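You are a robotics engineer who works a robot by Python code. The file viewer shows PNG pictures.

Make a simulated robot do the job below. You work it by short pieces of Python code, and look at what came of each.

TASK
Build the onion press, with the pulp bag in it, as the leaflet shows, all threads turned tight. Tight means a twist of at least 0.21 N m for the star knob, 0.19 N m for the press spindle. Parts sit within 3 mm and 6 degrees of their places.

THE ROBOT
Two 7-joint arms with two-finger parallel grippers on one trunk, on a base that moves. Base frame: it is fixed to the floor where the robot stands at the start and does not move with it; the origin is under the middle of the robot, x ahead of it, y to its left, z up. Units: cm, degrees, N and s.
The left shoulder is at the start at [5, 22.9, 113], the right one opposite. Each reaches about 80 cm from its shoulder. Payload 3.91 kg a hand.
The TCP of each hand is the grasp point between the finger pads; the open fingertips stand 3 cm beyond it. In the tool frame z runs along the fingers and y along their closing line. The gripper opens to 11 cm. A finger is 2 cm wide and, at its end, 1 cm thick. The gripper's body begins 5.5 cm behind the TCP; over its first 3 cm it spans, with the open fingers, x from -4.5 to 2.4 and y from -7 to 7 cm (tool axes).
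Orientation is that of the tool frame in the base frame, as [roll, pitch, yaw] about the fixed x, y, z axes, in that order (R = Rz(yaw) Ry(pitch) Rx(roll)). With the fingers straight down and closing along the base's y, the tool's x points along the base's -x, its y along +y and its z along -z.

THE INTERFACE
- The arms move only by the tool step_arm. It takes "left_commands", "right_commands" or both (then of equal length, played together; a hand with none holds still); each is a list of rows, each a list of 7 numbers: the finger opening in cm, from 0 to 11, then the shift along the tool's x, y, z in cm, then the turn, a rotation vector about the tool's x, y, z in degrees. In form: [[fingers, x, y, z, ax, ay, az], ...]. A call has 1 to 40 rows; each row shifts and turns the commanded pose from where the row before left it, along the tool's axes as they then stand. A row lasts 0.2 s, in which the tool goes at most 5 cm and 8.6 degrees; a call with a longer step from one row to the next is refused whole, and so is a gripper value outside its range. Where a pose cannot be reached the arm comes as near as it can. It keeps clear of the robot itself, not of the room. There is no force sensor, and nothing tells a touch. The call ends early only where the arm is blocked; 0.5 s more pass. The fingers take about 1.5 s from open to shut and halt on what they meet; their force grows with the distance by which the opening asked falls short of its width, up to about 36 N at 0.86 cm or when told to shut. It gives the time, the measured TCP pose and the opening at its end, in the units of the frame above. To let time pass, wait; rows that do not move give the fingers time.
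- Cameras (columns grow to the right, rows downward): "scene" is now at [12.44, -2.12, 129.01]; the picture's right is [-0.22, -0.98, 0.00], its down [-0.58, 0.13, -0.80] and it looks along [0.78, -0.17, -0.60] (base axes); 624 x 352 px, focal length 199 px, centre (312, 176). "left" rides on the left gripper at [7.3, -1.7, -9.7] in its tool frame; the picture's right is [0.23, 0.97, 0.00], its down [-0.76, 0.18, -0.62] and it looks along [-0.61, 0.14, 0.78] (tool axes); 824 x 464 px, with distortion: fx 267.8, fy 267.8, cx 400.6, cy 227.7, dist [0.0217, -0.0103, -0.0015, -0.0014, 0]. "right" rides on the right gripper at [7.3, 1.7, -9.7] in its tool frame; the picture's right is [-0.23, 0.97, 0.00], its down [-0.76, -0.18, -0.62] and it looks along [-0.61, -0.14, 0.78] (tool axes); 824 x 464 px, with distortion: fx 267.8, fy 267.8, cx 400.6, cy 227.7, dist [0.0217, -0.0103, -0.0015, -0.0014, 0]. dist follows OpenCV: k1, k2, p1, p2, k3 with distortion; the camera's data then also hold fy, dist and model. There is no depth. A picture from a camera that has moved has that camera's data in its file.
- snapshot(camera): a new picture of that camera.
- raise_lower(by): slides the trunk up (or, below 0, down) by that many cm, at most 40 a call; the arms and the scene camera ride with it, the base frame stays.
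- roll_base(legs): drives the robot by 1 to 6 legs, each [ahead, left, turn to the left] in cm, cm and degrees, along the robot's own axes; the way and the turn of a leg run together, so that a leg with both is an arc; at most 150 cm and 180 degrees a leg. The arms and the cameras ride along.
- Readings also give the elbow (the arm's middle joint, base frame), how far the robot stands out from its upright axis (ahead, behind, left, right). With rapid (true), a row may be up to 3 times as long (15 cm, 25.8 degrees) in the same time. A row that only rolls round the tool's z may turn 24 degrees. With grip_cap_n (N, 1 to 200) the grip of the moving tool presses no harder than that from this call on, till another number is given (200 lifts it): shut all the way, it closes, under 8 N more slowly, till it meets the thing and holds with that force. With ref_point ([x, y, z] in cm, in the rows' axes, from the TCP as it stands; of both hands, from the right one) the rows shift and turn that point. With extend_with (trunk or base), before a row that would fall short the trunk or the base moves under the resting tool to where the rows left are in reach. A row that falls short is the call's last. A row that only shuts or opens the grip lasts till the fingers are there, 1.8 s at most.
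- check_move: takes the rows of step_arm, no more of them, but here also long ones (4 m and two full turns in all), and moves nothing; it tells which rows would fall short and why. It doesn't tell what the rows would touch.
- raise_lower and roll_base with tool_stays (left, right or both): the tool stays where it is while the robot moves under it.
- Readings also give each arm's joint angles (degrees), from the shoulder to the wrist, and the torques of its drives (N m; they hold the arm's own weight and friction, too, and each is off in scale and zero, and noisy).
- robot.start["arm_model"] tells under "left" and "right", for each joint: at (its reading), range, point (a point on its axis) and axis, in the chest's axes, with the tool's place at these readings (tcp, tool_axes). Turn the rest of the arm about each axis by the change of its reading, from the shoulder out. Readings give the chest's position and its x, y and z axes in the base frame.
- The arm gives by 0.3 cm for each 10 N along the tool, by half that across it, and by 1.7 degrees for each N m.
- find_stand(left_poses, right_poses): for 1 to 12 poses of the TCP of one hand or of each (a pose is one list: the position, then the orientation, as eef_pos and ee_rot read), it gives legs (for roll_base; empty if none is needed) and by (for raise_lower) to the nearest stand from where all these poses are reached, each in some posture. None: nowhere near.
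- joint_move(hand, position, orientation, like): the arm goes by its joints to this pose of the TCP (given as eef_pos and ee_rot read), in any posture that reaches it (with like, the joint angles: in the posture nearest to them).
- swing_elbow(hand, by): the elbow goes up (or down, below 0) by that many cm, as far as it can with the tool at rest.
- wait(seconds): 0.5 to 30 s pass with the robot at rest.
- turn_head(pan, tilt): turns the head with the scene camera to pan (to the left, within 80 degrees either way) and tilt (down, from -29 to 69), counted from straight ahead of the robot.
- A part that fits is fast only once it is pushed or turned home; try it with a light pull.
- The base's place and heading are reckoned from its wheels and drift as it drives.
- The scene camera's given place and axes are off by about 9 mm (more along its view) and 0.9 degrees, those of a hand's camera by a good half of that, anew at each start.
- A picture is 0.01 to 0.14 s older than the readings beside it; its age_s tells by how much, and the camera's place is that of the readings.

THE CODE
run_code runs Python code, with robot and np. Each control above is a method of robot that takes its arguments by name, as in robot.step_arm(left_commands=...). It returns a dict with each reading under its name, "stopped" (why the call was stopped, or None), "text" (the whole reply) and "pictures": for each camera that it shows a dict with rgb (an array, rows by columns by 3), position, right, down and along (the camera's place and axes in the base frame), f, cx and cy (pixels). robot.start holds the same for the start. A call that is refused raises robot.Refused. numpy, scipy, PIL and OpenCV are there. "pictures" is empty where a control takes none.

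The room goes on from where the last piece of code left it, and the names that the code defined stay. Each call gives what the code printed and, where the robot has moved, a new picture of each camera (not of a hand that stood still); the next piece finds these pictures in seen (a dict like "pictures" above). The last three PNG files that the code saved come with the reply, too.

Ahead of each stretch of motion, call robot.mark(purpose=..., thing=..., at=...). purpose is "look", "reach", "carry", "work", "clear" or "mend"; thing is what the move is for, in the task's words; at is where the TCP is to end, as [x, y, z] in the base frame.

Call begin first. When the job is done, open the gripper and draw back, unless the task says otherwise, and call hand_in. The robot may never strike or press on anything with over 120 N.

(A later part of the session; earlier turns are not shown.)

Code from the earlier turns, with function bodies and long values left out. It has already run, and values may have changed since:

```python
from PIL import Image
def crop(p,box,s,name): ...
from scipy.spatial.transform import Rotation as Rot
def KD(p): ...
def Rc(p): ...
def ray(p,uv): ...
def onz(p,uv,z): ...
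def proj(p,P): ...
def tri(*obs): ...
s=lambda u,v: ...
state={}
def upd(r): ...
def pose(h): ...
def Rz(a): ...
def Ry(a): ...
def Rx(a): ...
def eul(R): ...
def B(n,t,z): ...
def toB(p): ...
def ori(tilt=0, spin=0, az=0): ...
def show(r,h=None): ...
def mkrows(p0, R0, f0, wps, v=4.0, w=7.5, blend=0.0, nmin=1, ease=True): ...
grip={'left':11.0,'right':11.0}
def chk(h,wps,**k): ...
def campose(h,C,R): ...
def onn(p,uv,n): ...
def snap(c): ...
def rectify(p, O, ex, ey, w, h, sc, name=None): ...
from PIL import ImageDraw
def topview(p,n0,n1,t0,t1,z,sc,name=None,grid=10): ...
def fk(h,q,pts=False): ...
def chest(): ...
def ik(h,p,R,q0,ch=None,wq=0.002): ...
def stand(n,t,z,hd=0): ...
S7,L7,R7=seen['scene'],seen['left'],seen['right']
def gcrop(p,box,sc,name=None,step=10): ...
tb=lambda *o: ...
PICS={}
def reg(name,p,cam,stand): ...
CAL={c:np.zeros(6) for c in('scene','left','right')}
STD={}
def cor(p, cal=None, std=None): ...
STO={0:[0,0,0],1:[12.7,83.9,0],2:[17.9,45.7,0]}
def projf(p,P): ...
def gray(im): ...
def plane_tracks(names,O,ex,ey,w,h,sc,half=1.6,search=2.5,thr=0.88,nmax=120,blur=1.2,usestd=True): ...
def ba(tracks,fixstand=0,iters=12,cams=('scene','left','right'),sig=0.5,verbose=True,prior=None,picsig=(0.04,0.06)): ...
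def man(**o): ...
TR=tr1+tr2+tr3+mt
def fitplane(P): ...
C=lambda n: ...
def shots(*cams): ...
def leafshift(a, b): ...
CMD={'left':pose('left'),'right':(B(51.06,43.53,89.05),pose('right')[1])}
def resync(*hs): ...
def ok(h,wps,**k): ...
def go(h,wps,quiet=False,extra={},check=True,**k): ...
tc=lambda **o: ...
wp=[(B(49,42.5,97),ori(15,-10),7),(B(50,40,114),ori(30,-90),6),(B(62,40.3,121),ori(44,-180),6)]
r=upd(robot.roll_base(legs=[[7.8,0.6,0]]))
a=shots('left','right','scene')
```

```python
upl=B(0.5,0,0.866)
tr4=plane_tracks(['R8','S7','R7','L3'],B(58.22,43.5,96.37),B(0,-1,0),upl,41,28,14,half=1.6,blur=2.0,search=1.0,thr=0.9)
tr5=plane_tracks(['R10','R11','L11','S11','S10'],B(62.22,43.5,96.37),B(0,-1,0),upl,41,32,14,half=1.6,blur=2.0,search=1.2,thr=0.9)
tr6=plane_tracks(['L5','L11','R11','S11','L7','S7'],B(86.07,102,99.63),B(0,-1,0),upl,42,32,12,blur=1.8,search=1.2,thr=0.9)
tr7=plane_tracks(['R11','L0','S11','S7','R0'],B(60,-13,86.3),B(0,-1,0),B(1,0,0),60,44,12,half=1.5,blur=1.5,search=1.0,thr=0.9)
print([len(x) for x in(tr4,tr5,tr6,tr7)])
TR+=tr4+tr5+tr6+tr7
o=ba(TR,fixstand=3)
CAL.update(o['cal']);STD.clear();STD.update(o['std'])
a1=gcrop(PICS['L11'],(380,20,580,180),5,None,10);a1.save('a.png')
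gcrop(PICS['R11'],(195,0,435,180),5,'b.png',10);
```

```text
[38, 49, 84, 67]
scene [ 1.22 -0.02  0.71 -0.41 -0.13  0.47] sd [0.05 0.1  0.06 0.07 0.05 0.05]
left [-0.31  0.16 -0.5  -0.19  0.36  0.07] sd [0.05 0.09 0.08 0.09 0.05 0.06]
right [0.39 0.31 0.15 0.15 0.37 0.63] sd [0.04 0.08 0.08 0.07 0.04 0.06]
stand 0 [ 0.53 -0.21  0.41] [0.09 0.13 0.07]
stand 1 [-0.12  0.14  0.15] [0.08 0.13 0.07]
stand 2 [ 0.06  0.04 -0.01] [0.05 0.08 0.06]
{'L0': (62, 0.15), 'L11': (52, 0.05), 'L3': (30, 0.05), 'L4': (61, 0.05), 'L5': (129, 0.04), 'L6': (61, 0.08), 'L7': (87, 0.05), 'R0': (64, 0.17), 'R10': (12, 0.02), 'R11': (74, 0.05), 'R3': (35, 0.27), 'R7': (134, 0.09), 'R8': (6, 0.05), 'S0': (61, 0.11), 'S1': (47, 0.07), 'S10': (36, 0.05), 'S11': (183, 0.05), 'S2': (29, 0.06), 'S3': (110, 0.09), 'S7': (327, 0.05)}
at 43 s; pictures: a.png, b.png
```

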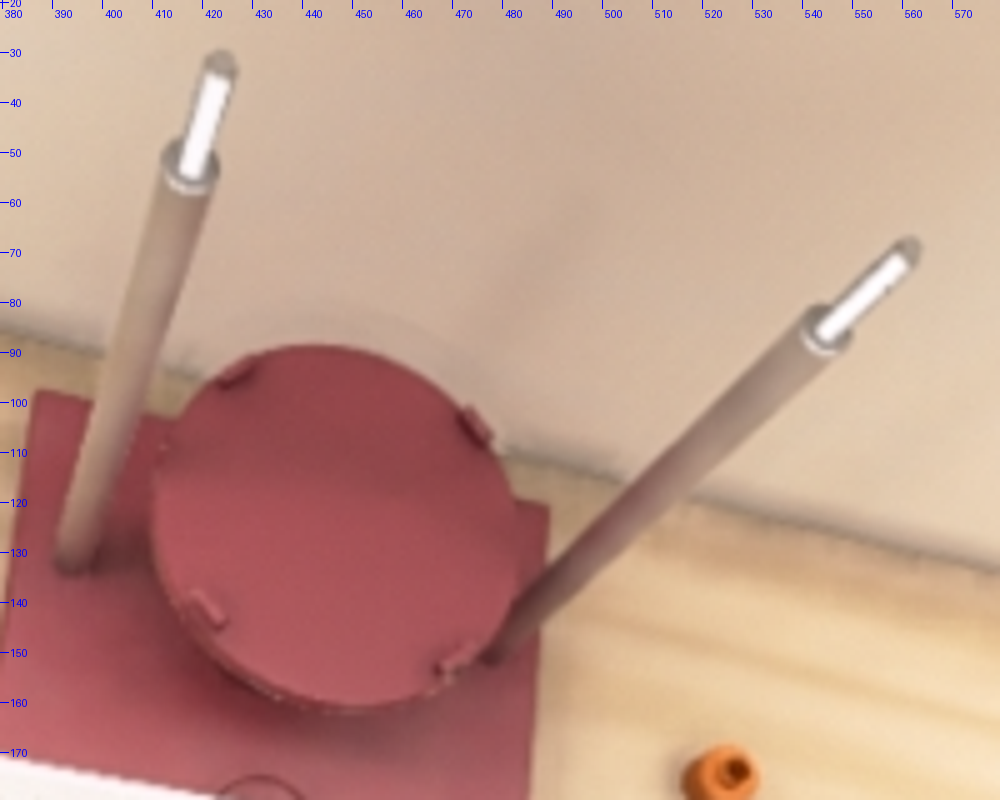

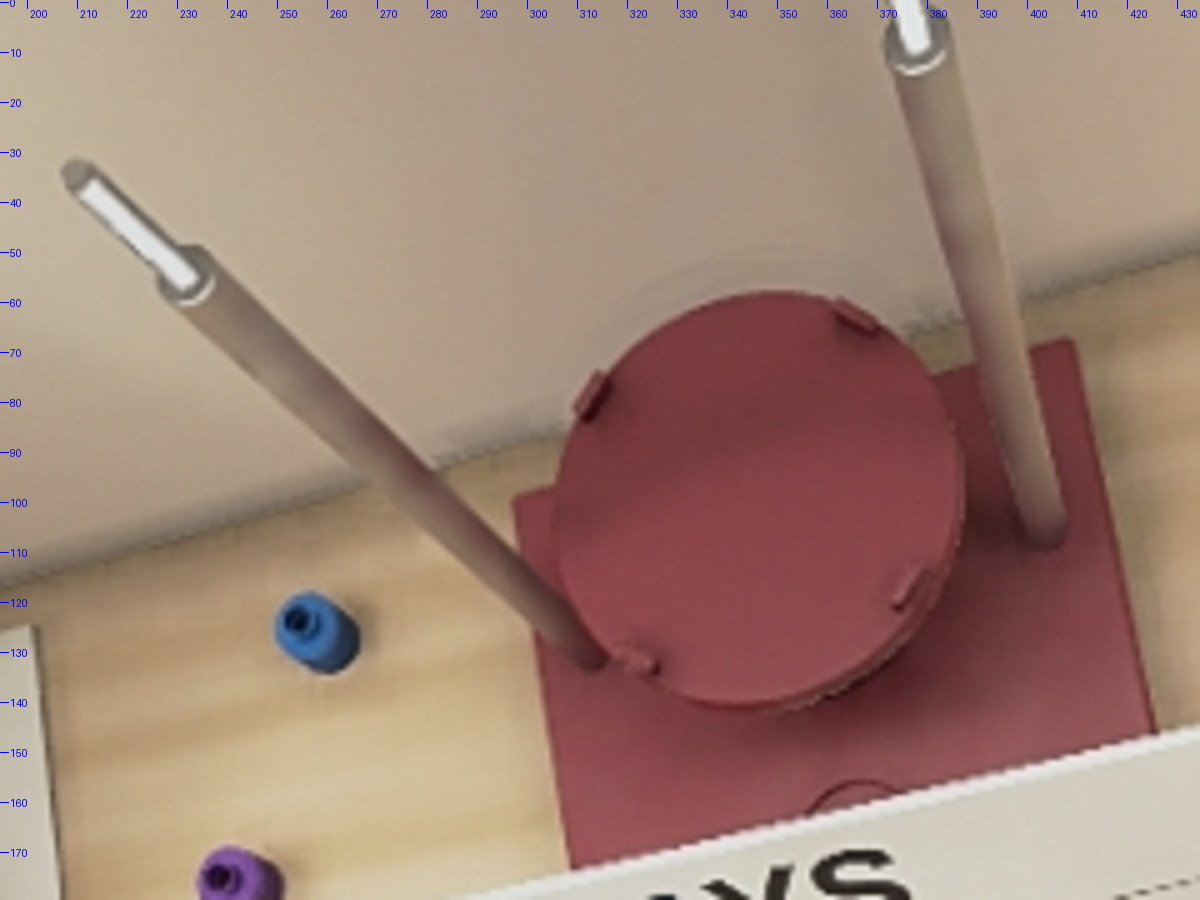

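```python
def px(box,sc): return lambda x,y:(box[0]+x/sc-.5,box[1]+y/sc-.5)
l=px((380,20),5); r_=px((195,0),5); l7=px((330,0),6)
print('L tip',tc(L11=l(221,63),R11=r_(77,173),L7=l7(574,83),S11=(281,138)))
print('L shoulder',tc(L11=l(191,163),R11=r_(187,273),L7=l7(538,213)))
print('R shoulder',tc(L11=l(828,328),R11=r_(917,43),L7=l7(1293,416)))
print('R tip',tc(L11=l(909,248),L7=l7(1388,316),S11=(333,138)))
print('plate BL',tc(L11=l(37,390),R11=r_(513,498),L7=l7(349,521)),'BR',tc(L11=l(551,506),R11=r_(1072,337),L7=l7(962,663)))
print('lug FL',tc(L11=l(207,606),R11=r_(637,656)),'lug FR',tc(L11=l(456,657),R11=r_(911,583)),'BL',tc(L11=l(236,368),R11=r_(589,392)),'BR',tc(L11=l(478,424),R11=r_(857,311)))
print('leaf TL',tc(L11=(336,164),R11=(149,209),S11=(243,153)),'TR',tc(R11=(641,97),S11=(415,152.5)))
def chk2(wl,wr,**k):
    rl=mkrows(*CMD['left'],grip['left'],wl,**k); rr=mkrows(*CMD['right'],grip['right'],wr,**k)
    N=max(len(rl),len(rr)); k=dict(k); k['nmin']=N
    rl=mkrows(*CMD['left'],grip['left'],wl,**k); rr=mkrows(*CMD['right'],grip['right'],wr,**k)
    t=robot.check_move(left_commands=rl[:40],right_commands=rr[:40])['text']
    return rl,rr,t
for tilt,az in((48,10),(52,10),(55,12)):
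    wl=[(B(80,59.5,117),ori(tilt,180-az,-az),5),(B(89,58.1,105),ori(tilt,180-az,-az),5)]
    wr=[(B(80,39,117),ori(tilt,180+az,az),5),(B(89,40.3,105),ori(tilt,180+az,az),5)]
    print(tilt,az,chk2(wl,wr)[2])
    print(ik('left',*wl[-1][:2],state['left_joint angles']))
```

```text
L tip (array([ 89.02,  58.01, 109.42]), [0.21, 0.05, 0.21, 0.44])
L shoulder (array([ 89.19,  58.17, 106.26]), [0.07, 0.03, 0.1])
R shoulder (array([ 89.32,  40.5 , 106.35]), [0.07, 0.03, 0.04])
R tip (array([ 89.39,  40.47, 109.25]), [0.07, 0.11, 0.09])
plate BL (array([96.25, 60.6 , 86.06]), [0.03, 0.09, 0.11]) BR (array([96.57, 38.29, 86.15]), [0.03, 0.03, 0.06])
lug FL (array([84.82, 53.87, 93.29]), [0.01, 0.01]) lug FR (array([84.99, 44.7 , 93.24]), [0.02, 0.02]) BL (array([93.83, 54.02, 93.46]), [0.03, 0.03]) BR (array([94.04, 44.84, 93.42]), [0.04, 0.04])
leaf TL (array([ 71.05,  64.56, 111.49]), [0.29, 0.1, 0.22]) TR (array([ 71.04,  22.23, 111.26]), [0.12, 0.12])
48 10 every row is in reach
(array([ 97.87,   4.85, -99.97,  31.58, -94.73,  46.26,  22.79]), 0.004622716814764792, array([ 47.35,  72.06, 116.34]), array([ 75.09,  60.55, 117.72]))
52 10 every row is in reach
(array([  98.6 ,    8.13, -103.21,   38.86,  -98.99,   41.38,   30.58]), 0.003159536332535318, array([ 47.22,  73.86, 116.61]), array([ 74.25,  60.7 , 116.71]))
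55 12 every row is in reach
(array([  98.7 ,   10.54, -104.37,   43.01, -101.15,   37.19,   32.72]), 0.002667590211547364, array([ 47.09,  75.17, 116.61]), array([ 73.78,  61.33, 115.91]))
at 43 s; pictures: scene
```

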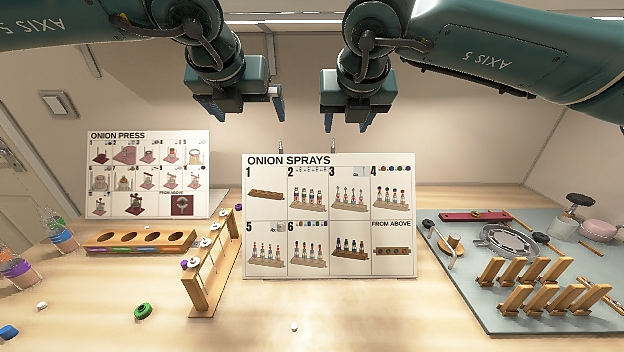

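```python
def go2(wl,wr,quiet=False,extra={},**k):
    rl,rr,t=chk2(wl,wr,**k)
    if 'every row is in reach' not in t: print(t); raise RuntimeError('not in reach')
    for i in range(0,len(rl),40):
        r=upd(robot.step_arm(left_commands=rl[i:i+40],right_commands=rr[i:i+40],**extra))
        if r['stopped'] or 'short' in r['text']: print(r['text']); break
    for h,w,rows in(('left',wl,rl),('right',wr,rr)):
        grip[h]=rows[-1][0]; CMD[h]=(np.array(w[-1][0],float),w[-1][1])
    if r['stopped'] or 'short' in r['text']: resync()
    if not quiet:
        show(r)
        for h in('left','right'): print('  err B',toB(pose(h)[0]-CMD[h][0]),Rot.from_matrix(CMD[h][1].T@pose(h)[1]).as_rotvec(degrees=True))
    return r
RL=ori(46,170,-10);RR=ori(46,190,10)
GL=B(89.15,58.17,104.9)-0.6*RL[:,2];GR=B(89.35,40.5,104.9)-0.6*RR[:,2]
robot.mark(purpose="reach",thing="press frame",at=list(GR))
r=upd(robot.raise_lower(by=4)); resync()
print(chk2([(GL-12*RL[:,2],RL,5),(GL,RL,5)],[(GR-12*RR[:,2],RR,5),(GR,RR,5)])[2])
r=go2([(GL-13*RL[:,2],RL,5),(GL-4*RL[:,2],RL,4)],[(GR-13*RR[:,2],RR,5),(GR-4*RR[:,2],RR,4)],blend=1,v=3)
a=shots('left','right','scene')
gcrop(PICS[a[2]],(160,60,460,200),5,'a.png',20);
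```

```text
every row is in reach
t 47.5 stopped None
left pos [95.04, 42.37, 108.17] B [ 85.83  58.83 108.17] rot [-179.9, -45.8, -20.6] gap 3.99 q [100.8, 13.4, -103.8, 49.8, -98.8, 47.8, 34.4] tau [19.2, 0.63, 5.43, -0.59, -0.35, -0.56, -0.07] elbowB [ 46.78  76.75 122.06]
right pos [91.76, 23.74, 108.2] B [ 85.97  39.91 108.2 ] rot [179.9, -46.1, -0.4] gap 3.95 q [94.7, 11.5, -89.1, 47.8, -111.4, 53.8, 33.5] tau [16.83, 0.79, 4.04, 0.55, -0.4, -0.57, -0.02] elbowB [ 47.49  21.39 119.17]
  err B [-0.06  0.09  0.07] [-0.04 -0.2   0.14]
  err B [-0.12 -0.01  0.1 ] [-0.1  0.1  0. ]
shots ['L12', 'R12', 'S12']
at 47 s; pictures: scene, right, left, a.png
```

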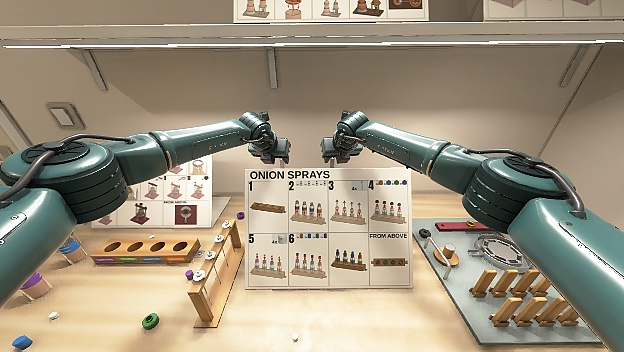

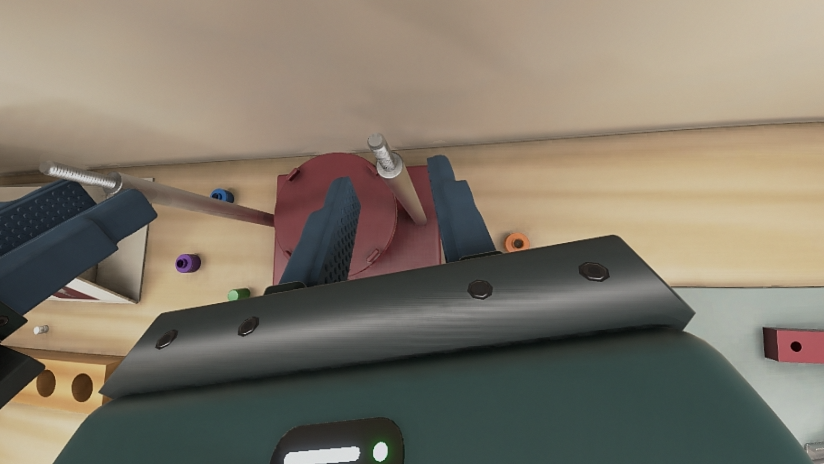

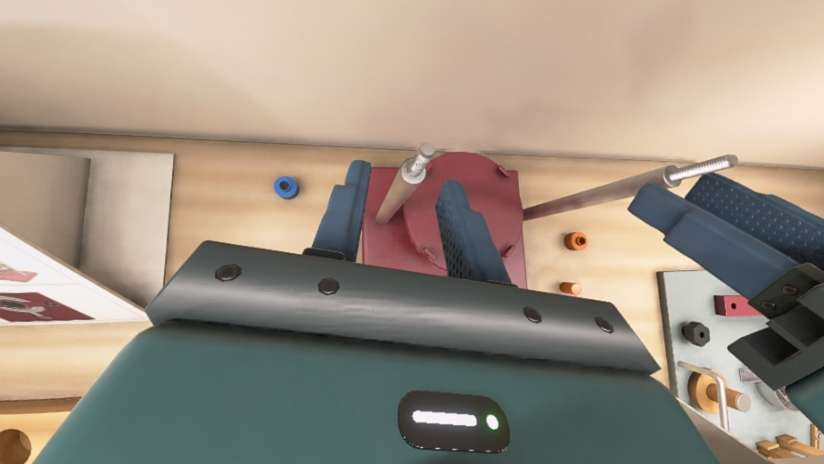

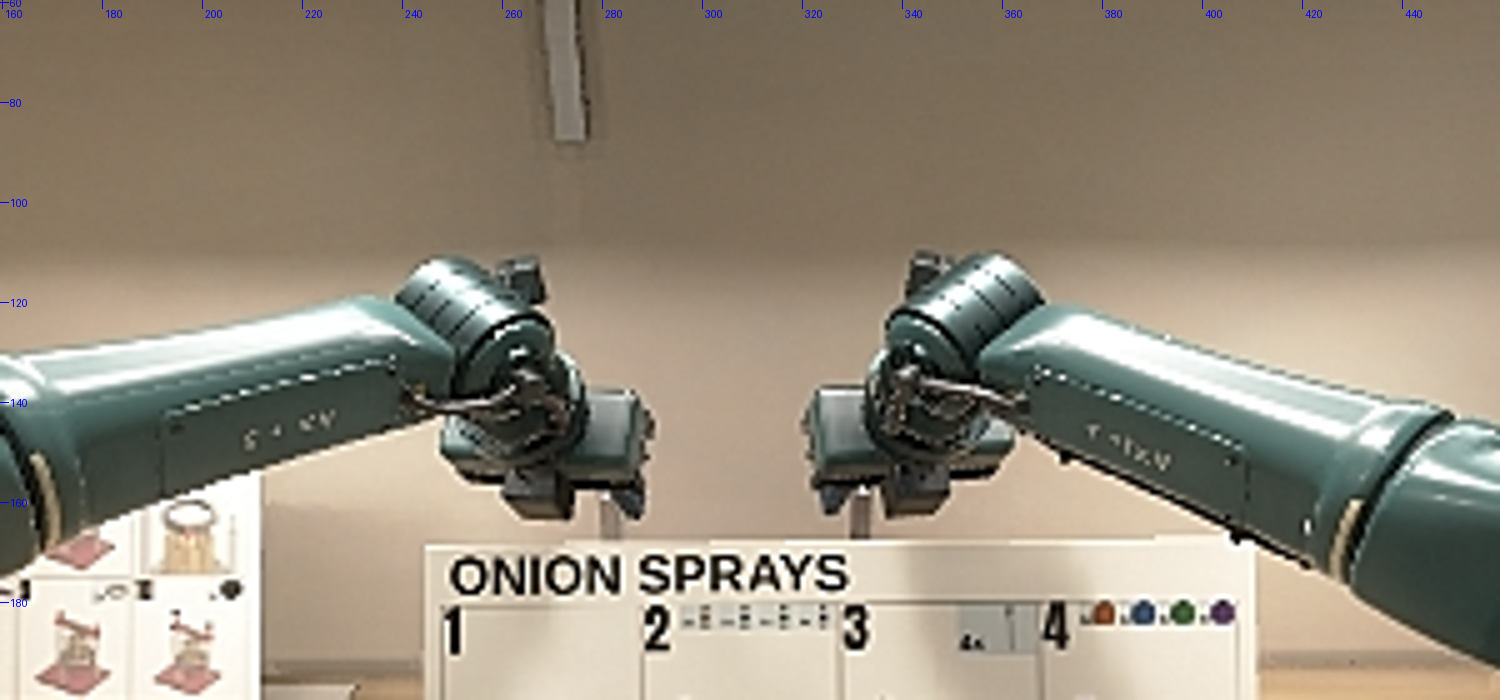

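```python
def overlay(nm,box,sc,pts=(),lines=(),name=None,step=10,cam=None):
    c=cam or C(nm); im=gcrop(PICS[nm],box,sc,None,step); d=ImageDraw.Draw(im)
    f=lambda P:(projf(c,np.array(P))-np.array(box[:2])+.5)*sc
    for P in pts:
        x,y=f(P)[0]; d.line([(x-6,y),(x+6,y)],fill=(0,255,0)); d.line([(x,y-6),(x,y+6)],fill=(0,255,0))
    for Ln in lines: d.line([tuple(q) for q in f(Ln)],fill=(0,255,0))
    if name: im.save(name)
    return im
def circ(c,r,n=48,R=np.eye(3),ph=0):
    a=np.radians(ph)+np.linspace(0,2*np.pi,n+1); return np.array(c)+(R@np.array([r*np.cos(a),r*np.sin(a),0*a])).T
def hcat(ims,name):
    W=sum(i.width for i in ims);H=max(i.height for i in ims);o=Image.new('RGB',(W,H));x=0
    for i in ims:o.paste(i,(x,0));x+=i.width
    o.save(name)
def fingerlines(nm):
    p_,R_=PICS[nm]['tcp'];g=PICS[nm]['gap']/2
    return [[p_+R_@np.array(q) for q in([1,sg*g,-1],[1,sg*g,3],[-1,sg*g,3],[-1,sg*g,-1])] for sg in(-1,1)]
ln=[circ(B(n,t,z),r) for n,t in((89.15,58.17),(89.35,40.5)) for z,r in((106.3,.65),(109.3,.38))]
hcat([overlay('L12',(340,130,470,220),6,lines=ln+fingerlines('L12')),overlay('R12',(330,120,460,210),6,lines=ln+fingerlines('R12'))],'a.png')
hcat([overlay('L12',(640,130,770,220),6,lines=ln),overlay('R12',(20,130,150,220),6,lines=ln)],'b.png')
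```

```text
at 47 s; pictures: a.png, b.png
```

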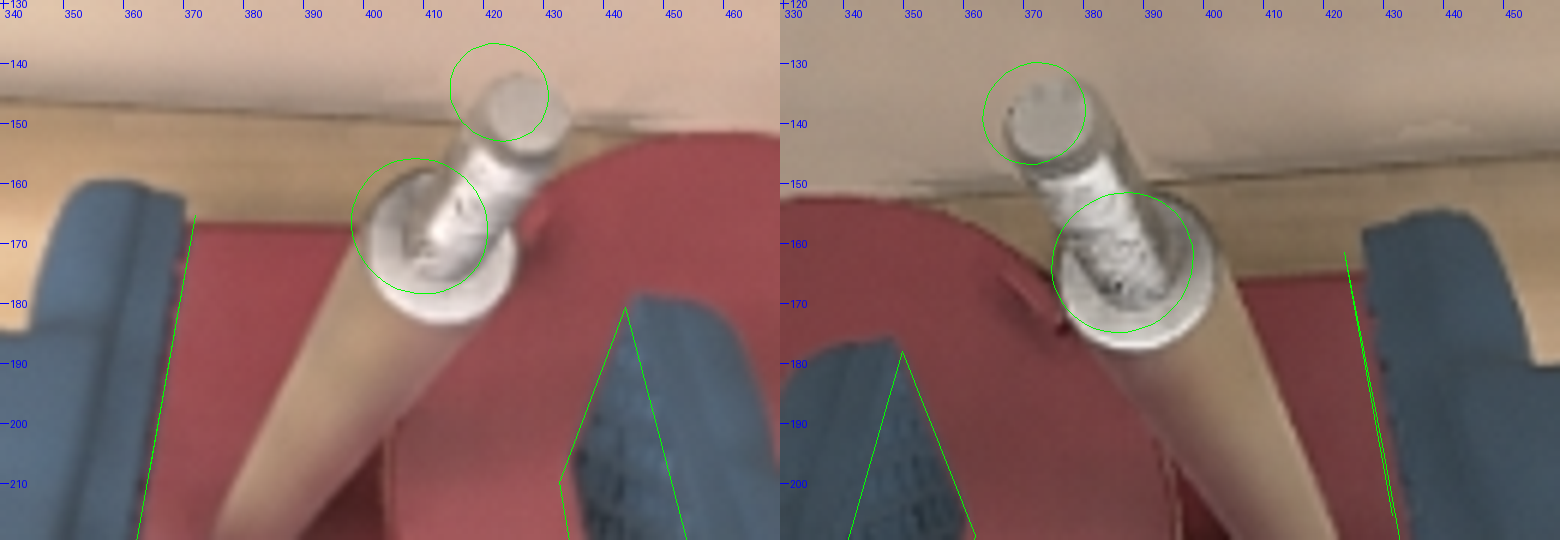

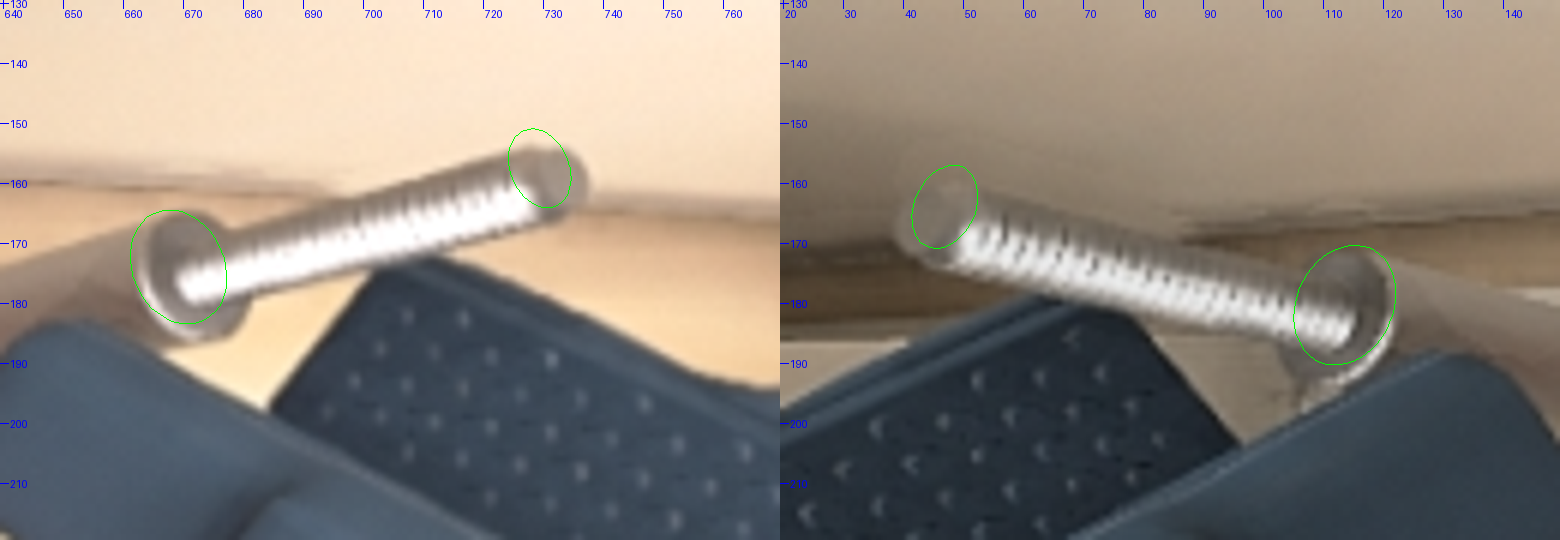

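```python
a_=px((340,130),6);b_=px((330,120),6);c_=px((640,130),6);d_=px((20,130),6)
pl=tc(L12=a_(443,248),R12=d_(1337-780,323));pr=tc(R12=b_(1139-780,273),L12=c_(196,277))
tl=tc(L12=a_(524,110),R12=d_(927-780,228));tr_=tc(R12=b_(1051-780,122),L12=c_(560,185))
print(pl,pr,tl,tr_)
mt2=[man(L11=l(191,163),R11=r_(187,273),L7=l7(538,213),L12=a_(443,248),R12=d_(1337-780,323)),man(L11=l(828,328),R11=r_(917,43),L7=l7(1293,416),R12=b_(1139-780,273),L12=c_(196,277)),
 man(L11=l(221,63),R11=r_(77,173),L7=l7(574,83),L12=a_(524,110),R12=d_(927-780,228)),man(L11=l(909,248),L7=l7(1388,316),R12=b_(1051-780,122),L12=c_(560,185))]
TR+=mt2
PL=(pl[0]+tl[0])/2;PR=(pr[0]+tr_[0])/2
GL=B(PL[0],PL[1],104.9)-0.6*RL[:,2];GR=B(PR[0],PR[1],104.9)-0.6*RR[:,2]
if max(abs(PL[:2]-[89.15,58.17]).max(),abs(PR[:2]-[89.35,40.5]).max())<0.5:
    r=go2([(GL,RL,2.6)],[(GR,RR,2.6)],v=1.5,quiet=True)
    r=upd(robot.step_arm(left_commands=[[0,0,0,0,0,0,0]],right_commands=[[0,0,0,0,0,0,0]]));grip.update(left=0,right=0)
    show(r); tau0={h:np.array(r[h+'_joint torques']) for h in('left','right')}
    for h in('left','right'): print('  err B',toB(pose(h)[0]-CMD[h][0]))
    a=shots('left','right','scene')
```

```text
(array([ 88.89,  57.99, 106.46]), [0.0, 0.0]) (array([ 89.22,  40.34, 106.34]), [0.0, 0.0]) (array([ 88.91,  58.03, 109.47]), [0.03, 0.03]) (array([ 89.21,  40.36, 109.36]), [0.03, 0.03])
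t 49.7 stopped None
left pos [97.49, 41.05, 105.32] B [ 88.48  57.97 105.32] rot [-179.9, -45.9, -20.5] gap 1.47 q [95.4, 5.6, -101.5, 33.8, -95.5, 45.3, 25.0] tau [19.54, 1.45, 3.96, -1.71, -0.46, -0.49, -0.16] elbowB [ 47.69  72.5  119.08]
right pos [94.46, 23.63, 105.47] B [ 88.64  40.29 105.47] rot [180.0, -46.0, -0.4] gap 1.48 q [91.5, 2.7, -87.3, 29.7, -107.9, 49.1, 22.7] tau [17.7, 0.41, 2.61, 0.2, -0.46, -0.71, 0.0] elbowB [ 47.68  26.11 117.47]
  err B [-0.   -0.11  0.  ]
  err B [-0.15  0.02  0.15]
shots ['L13', 'R13', 'S13']
at 50 s; pictures: scene, right, left
```

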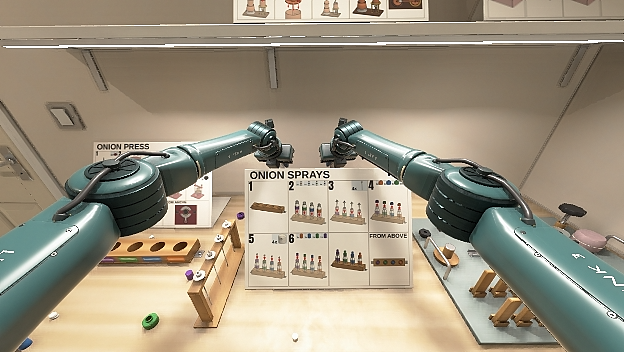

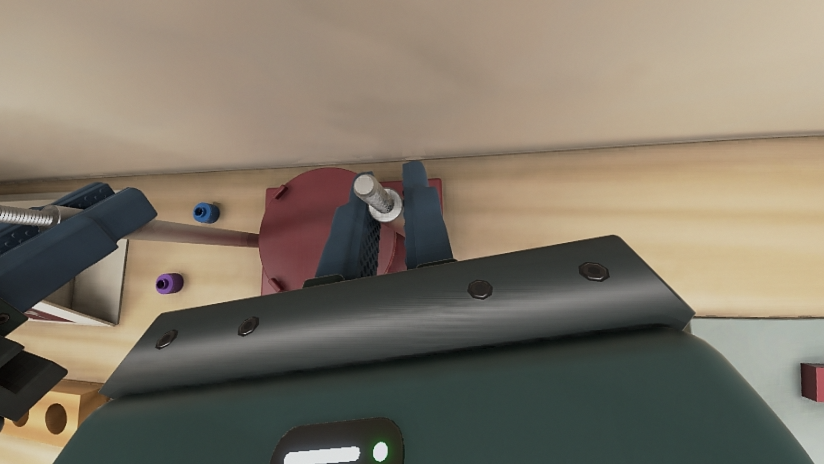

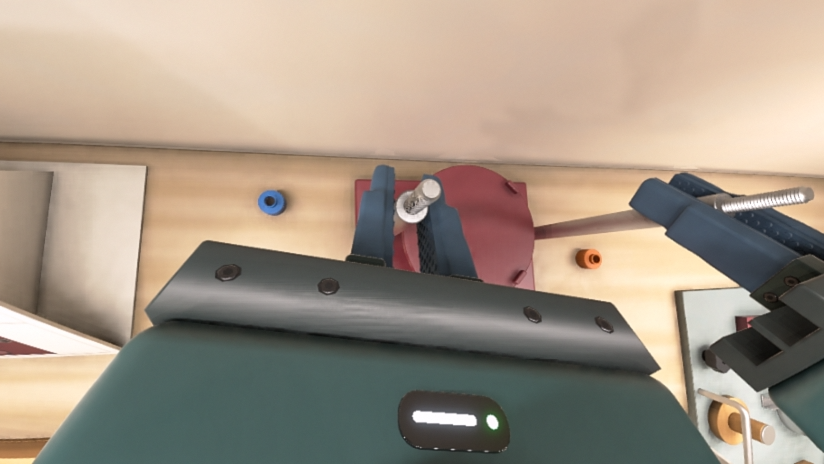

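```python
robot.mark(purpose="carry",thing="press frame",at=list(B(47.8,23.2,105.4)))
r=upd(robot.raise_lower(by=1.2)); show(r)
for h in('left','right'): print(h,np.array(r[h+'_joint torques'])-tau0[h])
print(r['chest position'],r['trunk travel left (down, up)'])
a=shots('left','right','scene')
hcat([gcrop(PICS['L13'],(330,140,630,300),2.6),gcrop(PICS[a[0]],(330,140,630,300),2.6)],'a.png')
```

```text
t 50.6 stopped None
left pos [98.04, 41.05, 105.58] B [ 89.02  58.07 105.58] rot [179.9, -45.7, -20.3] gap 1.47 q [94.7, 5.7, -101.3, 33.8, -96.3, 44.7, 25.3] tau [32.02, 1.67, 7.26, -1.96, -1.09, -2.12, -0.08] elbowB [ 47.66  72.31 119.68]
right pos [95.12, 23.71, 105.7] B [ 89.28  40.49 105.7 ] rot [179.9, -45.9, -0.2] gap 1.48 q [91.2, 2.5, -88.5, 29.3, -107.1, 48.0, 22.8] tau [29.12, 2.33, 5.65, 0.23, -1.11, -2.39, 0.04] elbowB [ 47.7   26.3  118.11]
left [12.48  0.22  3.3  -0.25 -0.63 -1.63  0.08]
right [11.42  1.92  3.04  0.03 -0.65 -1.68  0.04]
[20.6, 45.63, 117.77] [-39.7, 10.6]
shots ['L14', 'R14', 'S14']
at 51 s; pictures: scene, right, left, a.png
```

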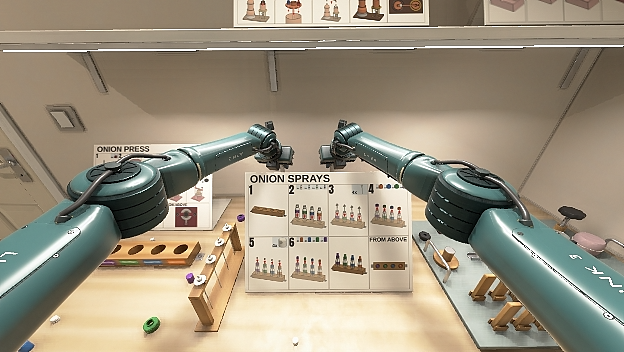

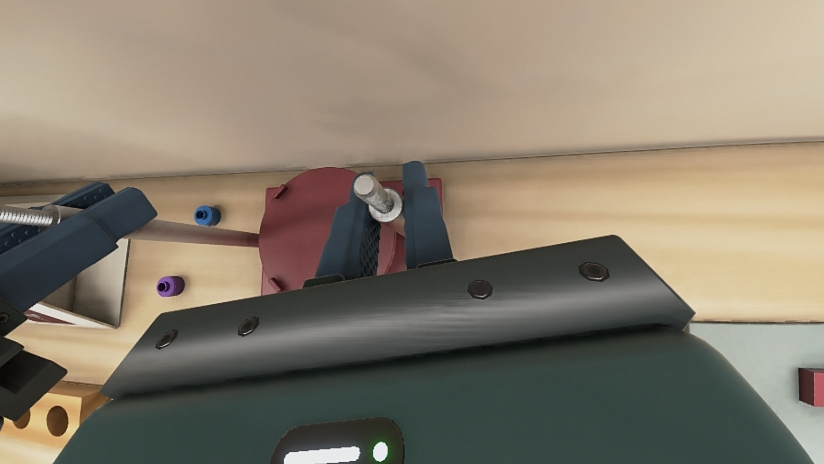

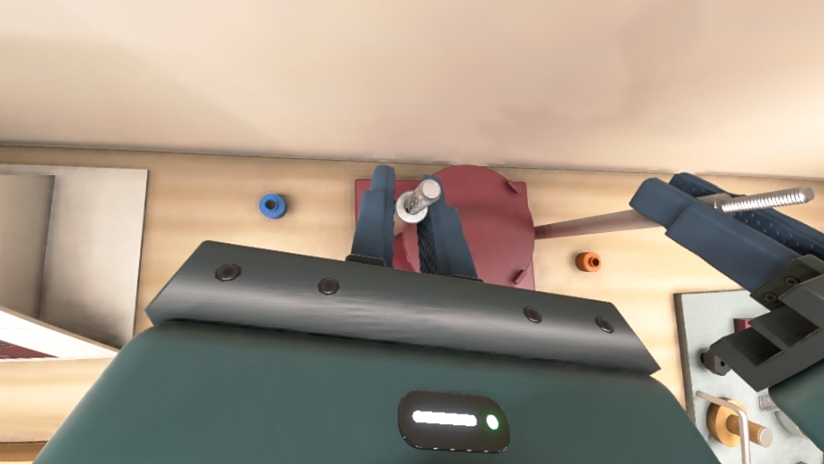

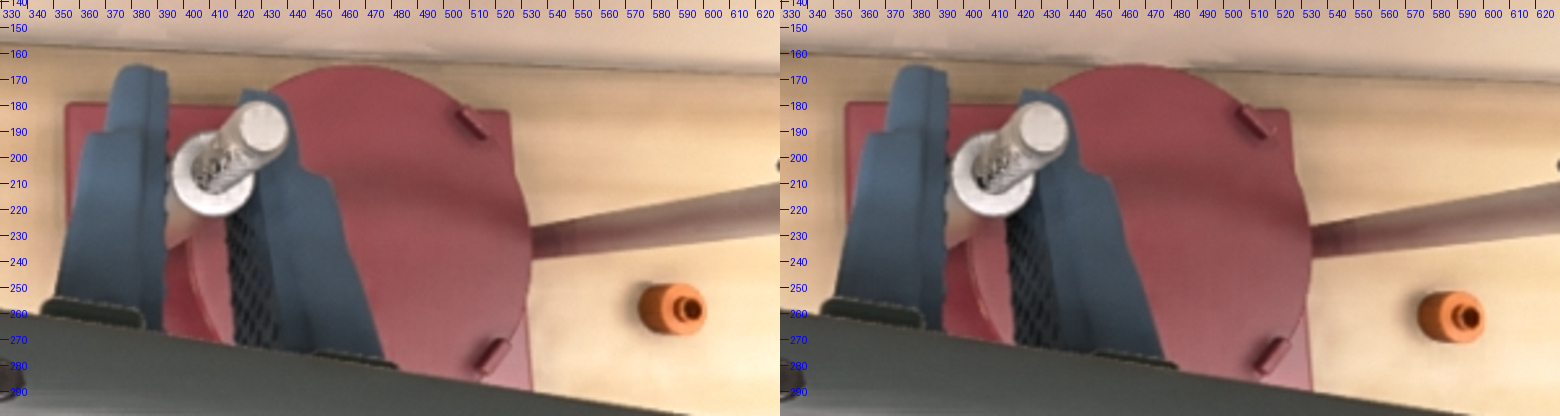

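```python
r=upd(robot.raise_lower(by=10.0)); show(r)
if not r['stopped'] and r['left_finger_gap']>1.2 and r['right_finger_gap']>1.2:
    r=upd(robot.roll_base(legs=[[-5,-41,0]])); show(r)
    STAND=4;STO[4]=r['robot x, y, heading'][:2]+[0]
    print(r['robot x, y, heading'],toB(r['chest position']),r['stands out'])
    a=shots('left','right','scene')
```

```text
t 52.3 stopped None
left pos [97.89, 41.12, 115.95] B [ 88.86  58.12 115.95] rot [-179.8, -45.9, -20.6] gap 1.47 q [95.8, 6.0, -102.2, 34.6, -95.5, 45.0, 25.5] tau [31.86, 2.14, 7.29, -2.72, -1.07, -2.23, 0.06] elbowB [ 47.52  72.84 130.11]
right pos [94.96, 23.59, 116.1] B [ 89.14  40.34 116.1 ] rot [-180.0, -45.9, -0.2] gap 1.47 q [91.8, 3.1, -88.3, 30.4, -107.1, 48.7, 23.1] tau [29.39, 2.67, 5.09, -0.17, -1.18, -2.32, 0.11] elbowB [ 47.58  25.92 128.45]
t 56.6 stopped None
left pos [85.74, 2.27, 116.08] B [ 83.92  17.71 116.08] rot [-179.9, -45.9, -20.3] gap 1.47 q [95.8, 6.0, -102.2, 34.6, -95.5, 45.0, 25.6] tau [31.89, 2.05, 7.59, -2.91, -0.99, -2.02, -0.09] elbowB [ 42.69  32.12 130.08]
right pos [82.92, -15.28, 116.14] B [ 84.32  -0.06 116.14] rot [179.9, -46.0, 0.1] gap 1.47 q [91.8, 3.0, -88.4, 30.4, -107.1, 48.8, 23.1] tau [28.76, 2.72, 5.31, -0.95, -1.18, -2.34, 0.09] elbowB [ 43.04 -14.61 128.6 ]
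[8.06, 6.44, -10.0] [  7.06   7.8  127.49] [80.5, 29.5, 31.0, 29.5]
shots ['L15', 'R15', 'S15']
at 57 s; pictures: scene, right, left
```

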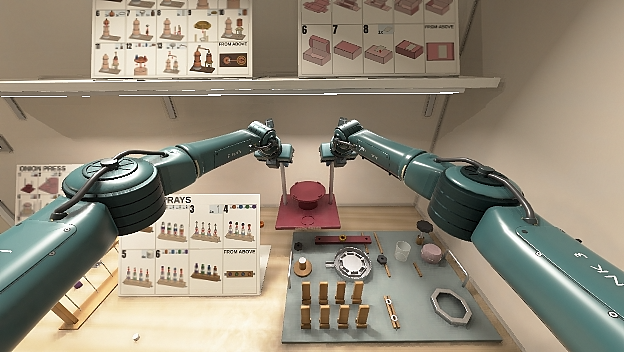

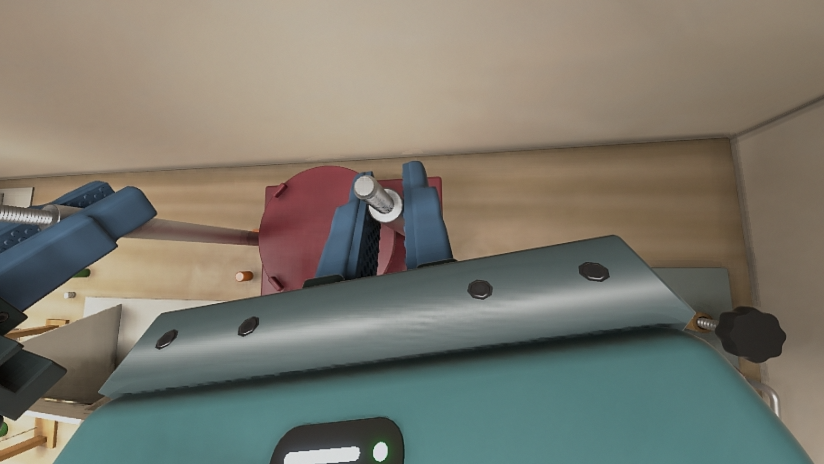

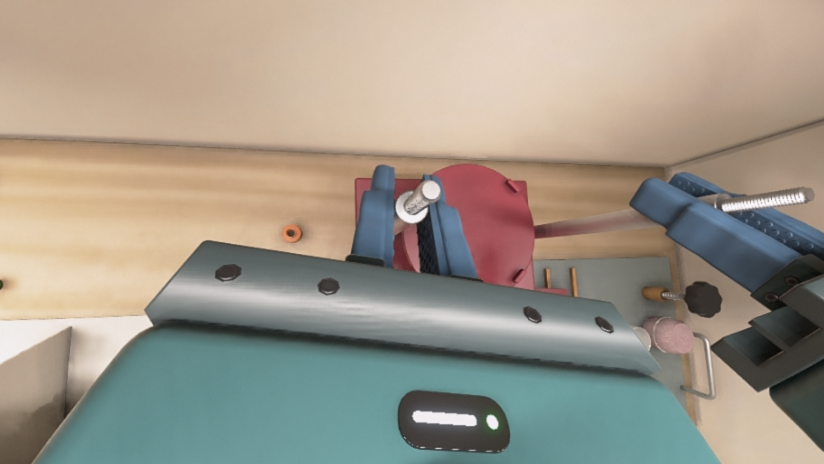

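```python
zc=lambda nm,uv,z:toB(onz(C(nm),uv,z))
print('plate FL',zc('S15',(276,230),95.7),'FR',zc('S15',(340,230),95.7),'leaf BR',zc('S15',(259,295),85.2),'TR',zc('S15',(260,195),111.3))
resync()
d1=B(-5,0,1.5);d2=B(-22,0,1.5)
pl_,pr_=CMD['left'],CMD['right']
if zc('S15',(276,230),95.7)[1]<zc('S15',(259,295),85.2)[1]-1.2:
    r=go2([(pl_[0]+d1,pl_[1],0),(pl_[0]+d2,pl_[1],0)],[(pr_[0]+d1,pr_[1],0),(pr_[0]+d2,pr_[1],0)],v=1.8,blend=2)
    print(r['stands out'])
    a=shots('scene')
```

```text
plate FL [71.89 19.45 95.7 ] FR [71.77 -2.45 95.7 ] leaf BR [55.9  22.92 85.2 ] TR [ 70.18  22.46 111.3 ]
t 60.6 stopped None
left pos [63.72, 6.17, 117.92] B [ 61.56  17.57 117.92] rot [-179.7, -45.8, -20.1] gap 1.47 q [112.2, 35.1, -109.5, 111.0, -121.2, 61.5, 78.3] tau [22.02, 0.52, 14.29, -2.4, -2.55, -0.83, -0.11] elbowB [ 36.31  46.81 136.9 ]
right pos [60.74, -11.31, 118.04] B [ 61.78  -0.16 118.04] rot [179.6, -46.1, 0.4] gap 1.47 q [98.5, 34.5, -93.1, 109.5, -126.4, 71.5, 72.0] tau [20.99, 0.13, 12.92, -1.94, -2.81, -0.92, 0.02] elbowB [ 38.3  -31.18 131.49]
  err B [-0.36 -0.14  0.34] [ 0.34 -0.1  -0.14]
  err B [-0.53 -0.1   0.4 ] [-0.08  0.1  -0.21]
[58.1, 29.5, 45.8, 44.6]
shots ['S16']
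at 61 s; pictures: scene, right, left
```

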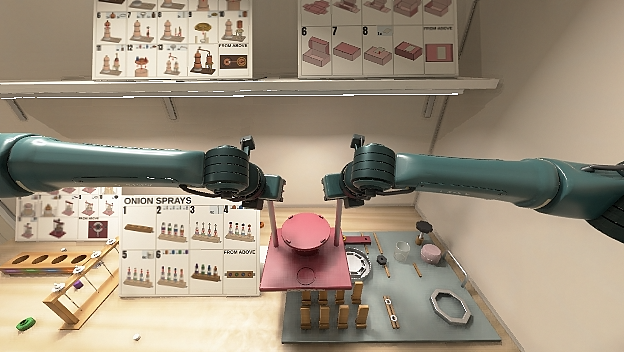

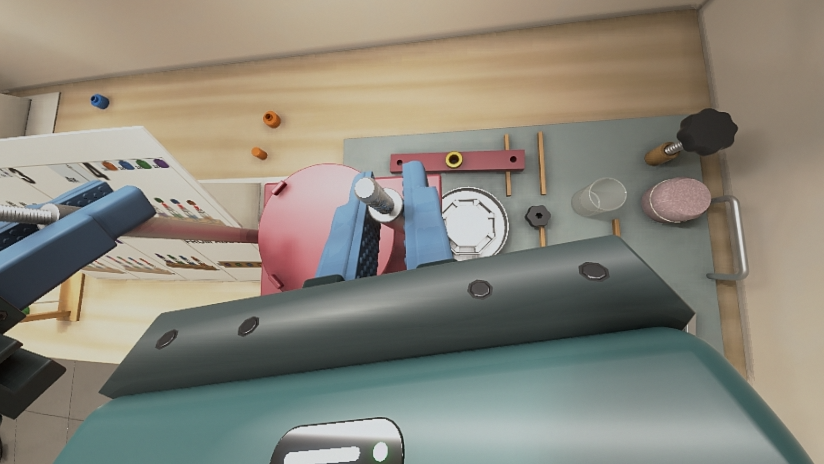

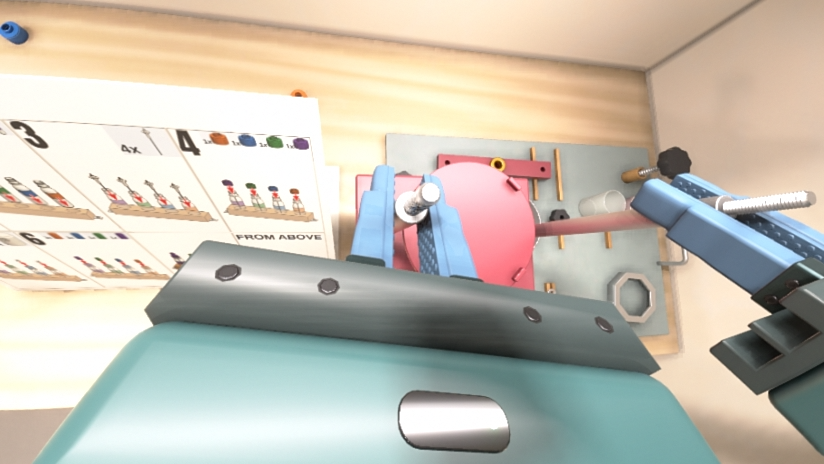

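```python
for c in('left','right'):
    q=reg(c[0].upper()+'16',seen[c],c,STAND);q['tcp']=pose(c);q['gap']=state[c+'_finger_gap']
r=upd(robot.roll_base(legs=[[-8.5,1,0],[-5.3,22,0]])); show(r); resync()
STAND=5;STO[5]=r['robot x, y, heading'][:2]+[0]
print(r['robot x, y, heading'],toB(r['chest position']),r['stands out'])
a=shots('left','right','scene')
topview(C(a[0]),35,75,0,60,84.9,22,'a.png',5);topview(C(a[2]),35,75,0,60,84.9,22,'b.png',5);
```

```text
t 63.7 stopped None
left pos [54.25, 31.81, 117.82] B [ 47.62  41.08 117.82] rot [-179.3, -45.7, -20.7] gap 1.47 q [112.3, 35.2, -109.6, 110.9, -121.1, 61.2, 77.6] tau [22.63, -0.5, 14.64, -2.64, -2.52, -0.95, 0.23] elbowB [ 22.31  70.56 137.07]
right pos [51.42, 14.35, 117.95] B [ 47.98  23.4  117.95] rot [179.5, -45.7, 0.8] gap 1.47 q [98.6, 34.4, -93.1, 109.2, -125.9, 71.6, 71.7] tau [20.2, 1.09, 12.38, -1.77, -2.82, -0.92, 0.24] elbowB [ 24.8   -7.49 131.45]
[-1.67, 31.46, -10.0] [ -6.82  31.08 127.46] [58.1, 29.5, 45.9, 44.5]
shots ['L17', 'R17', 'S17']
at 64 s; pictures: scene, right, left, a.png, b.png
```

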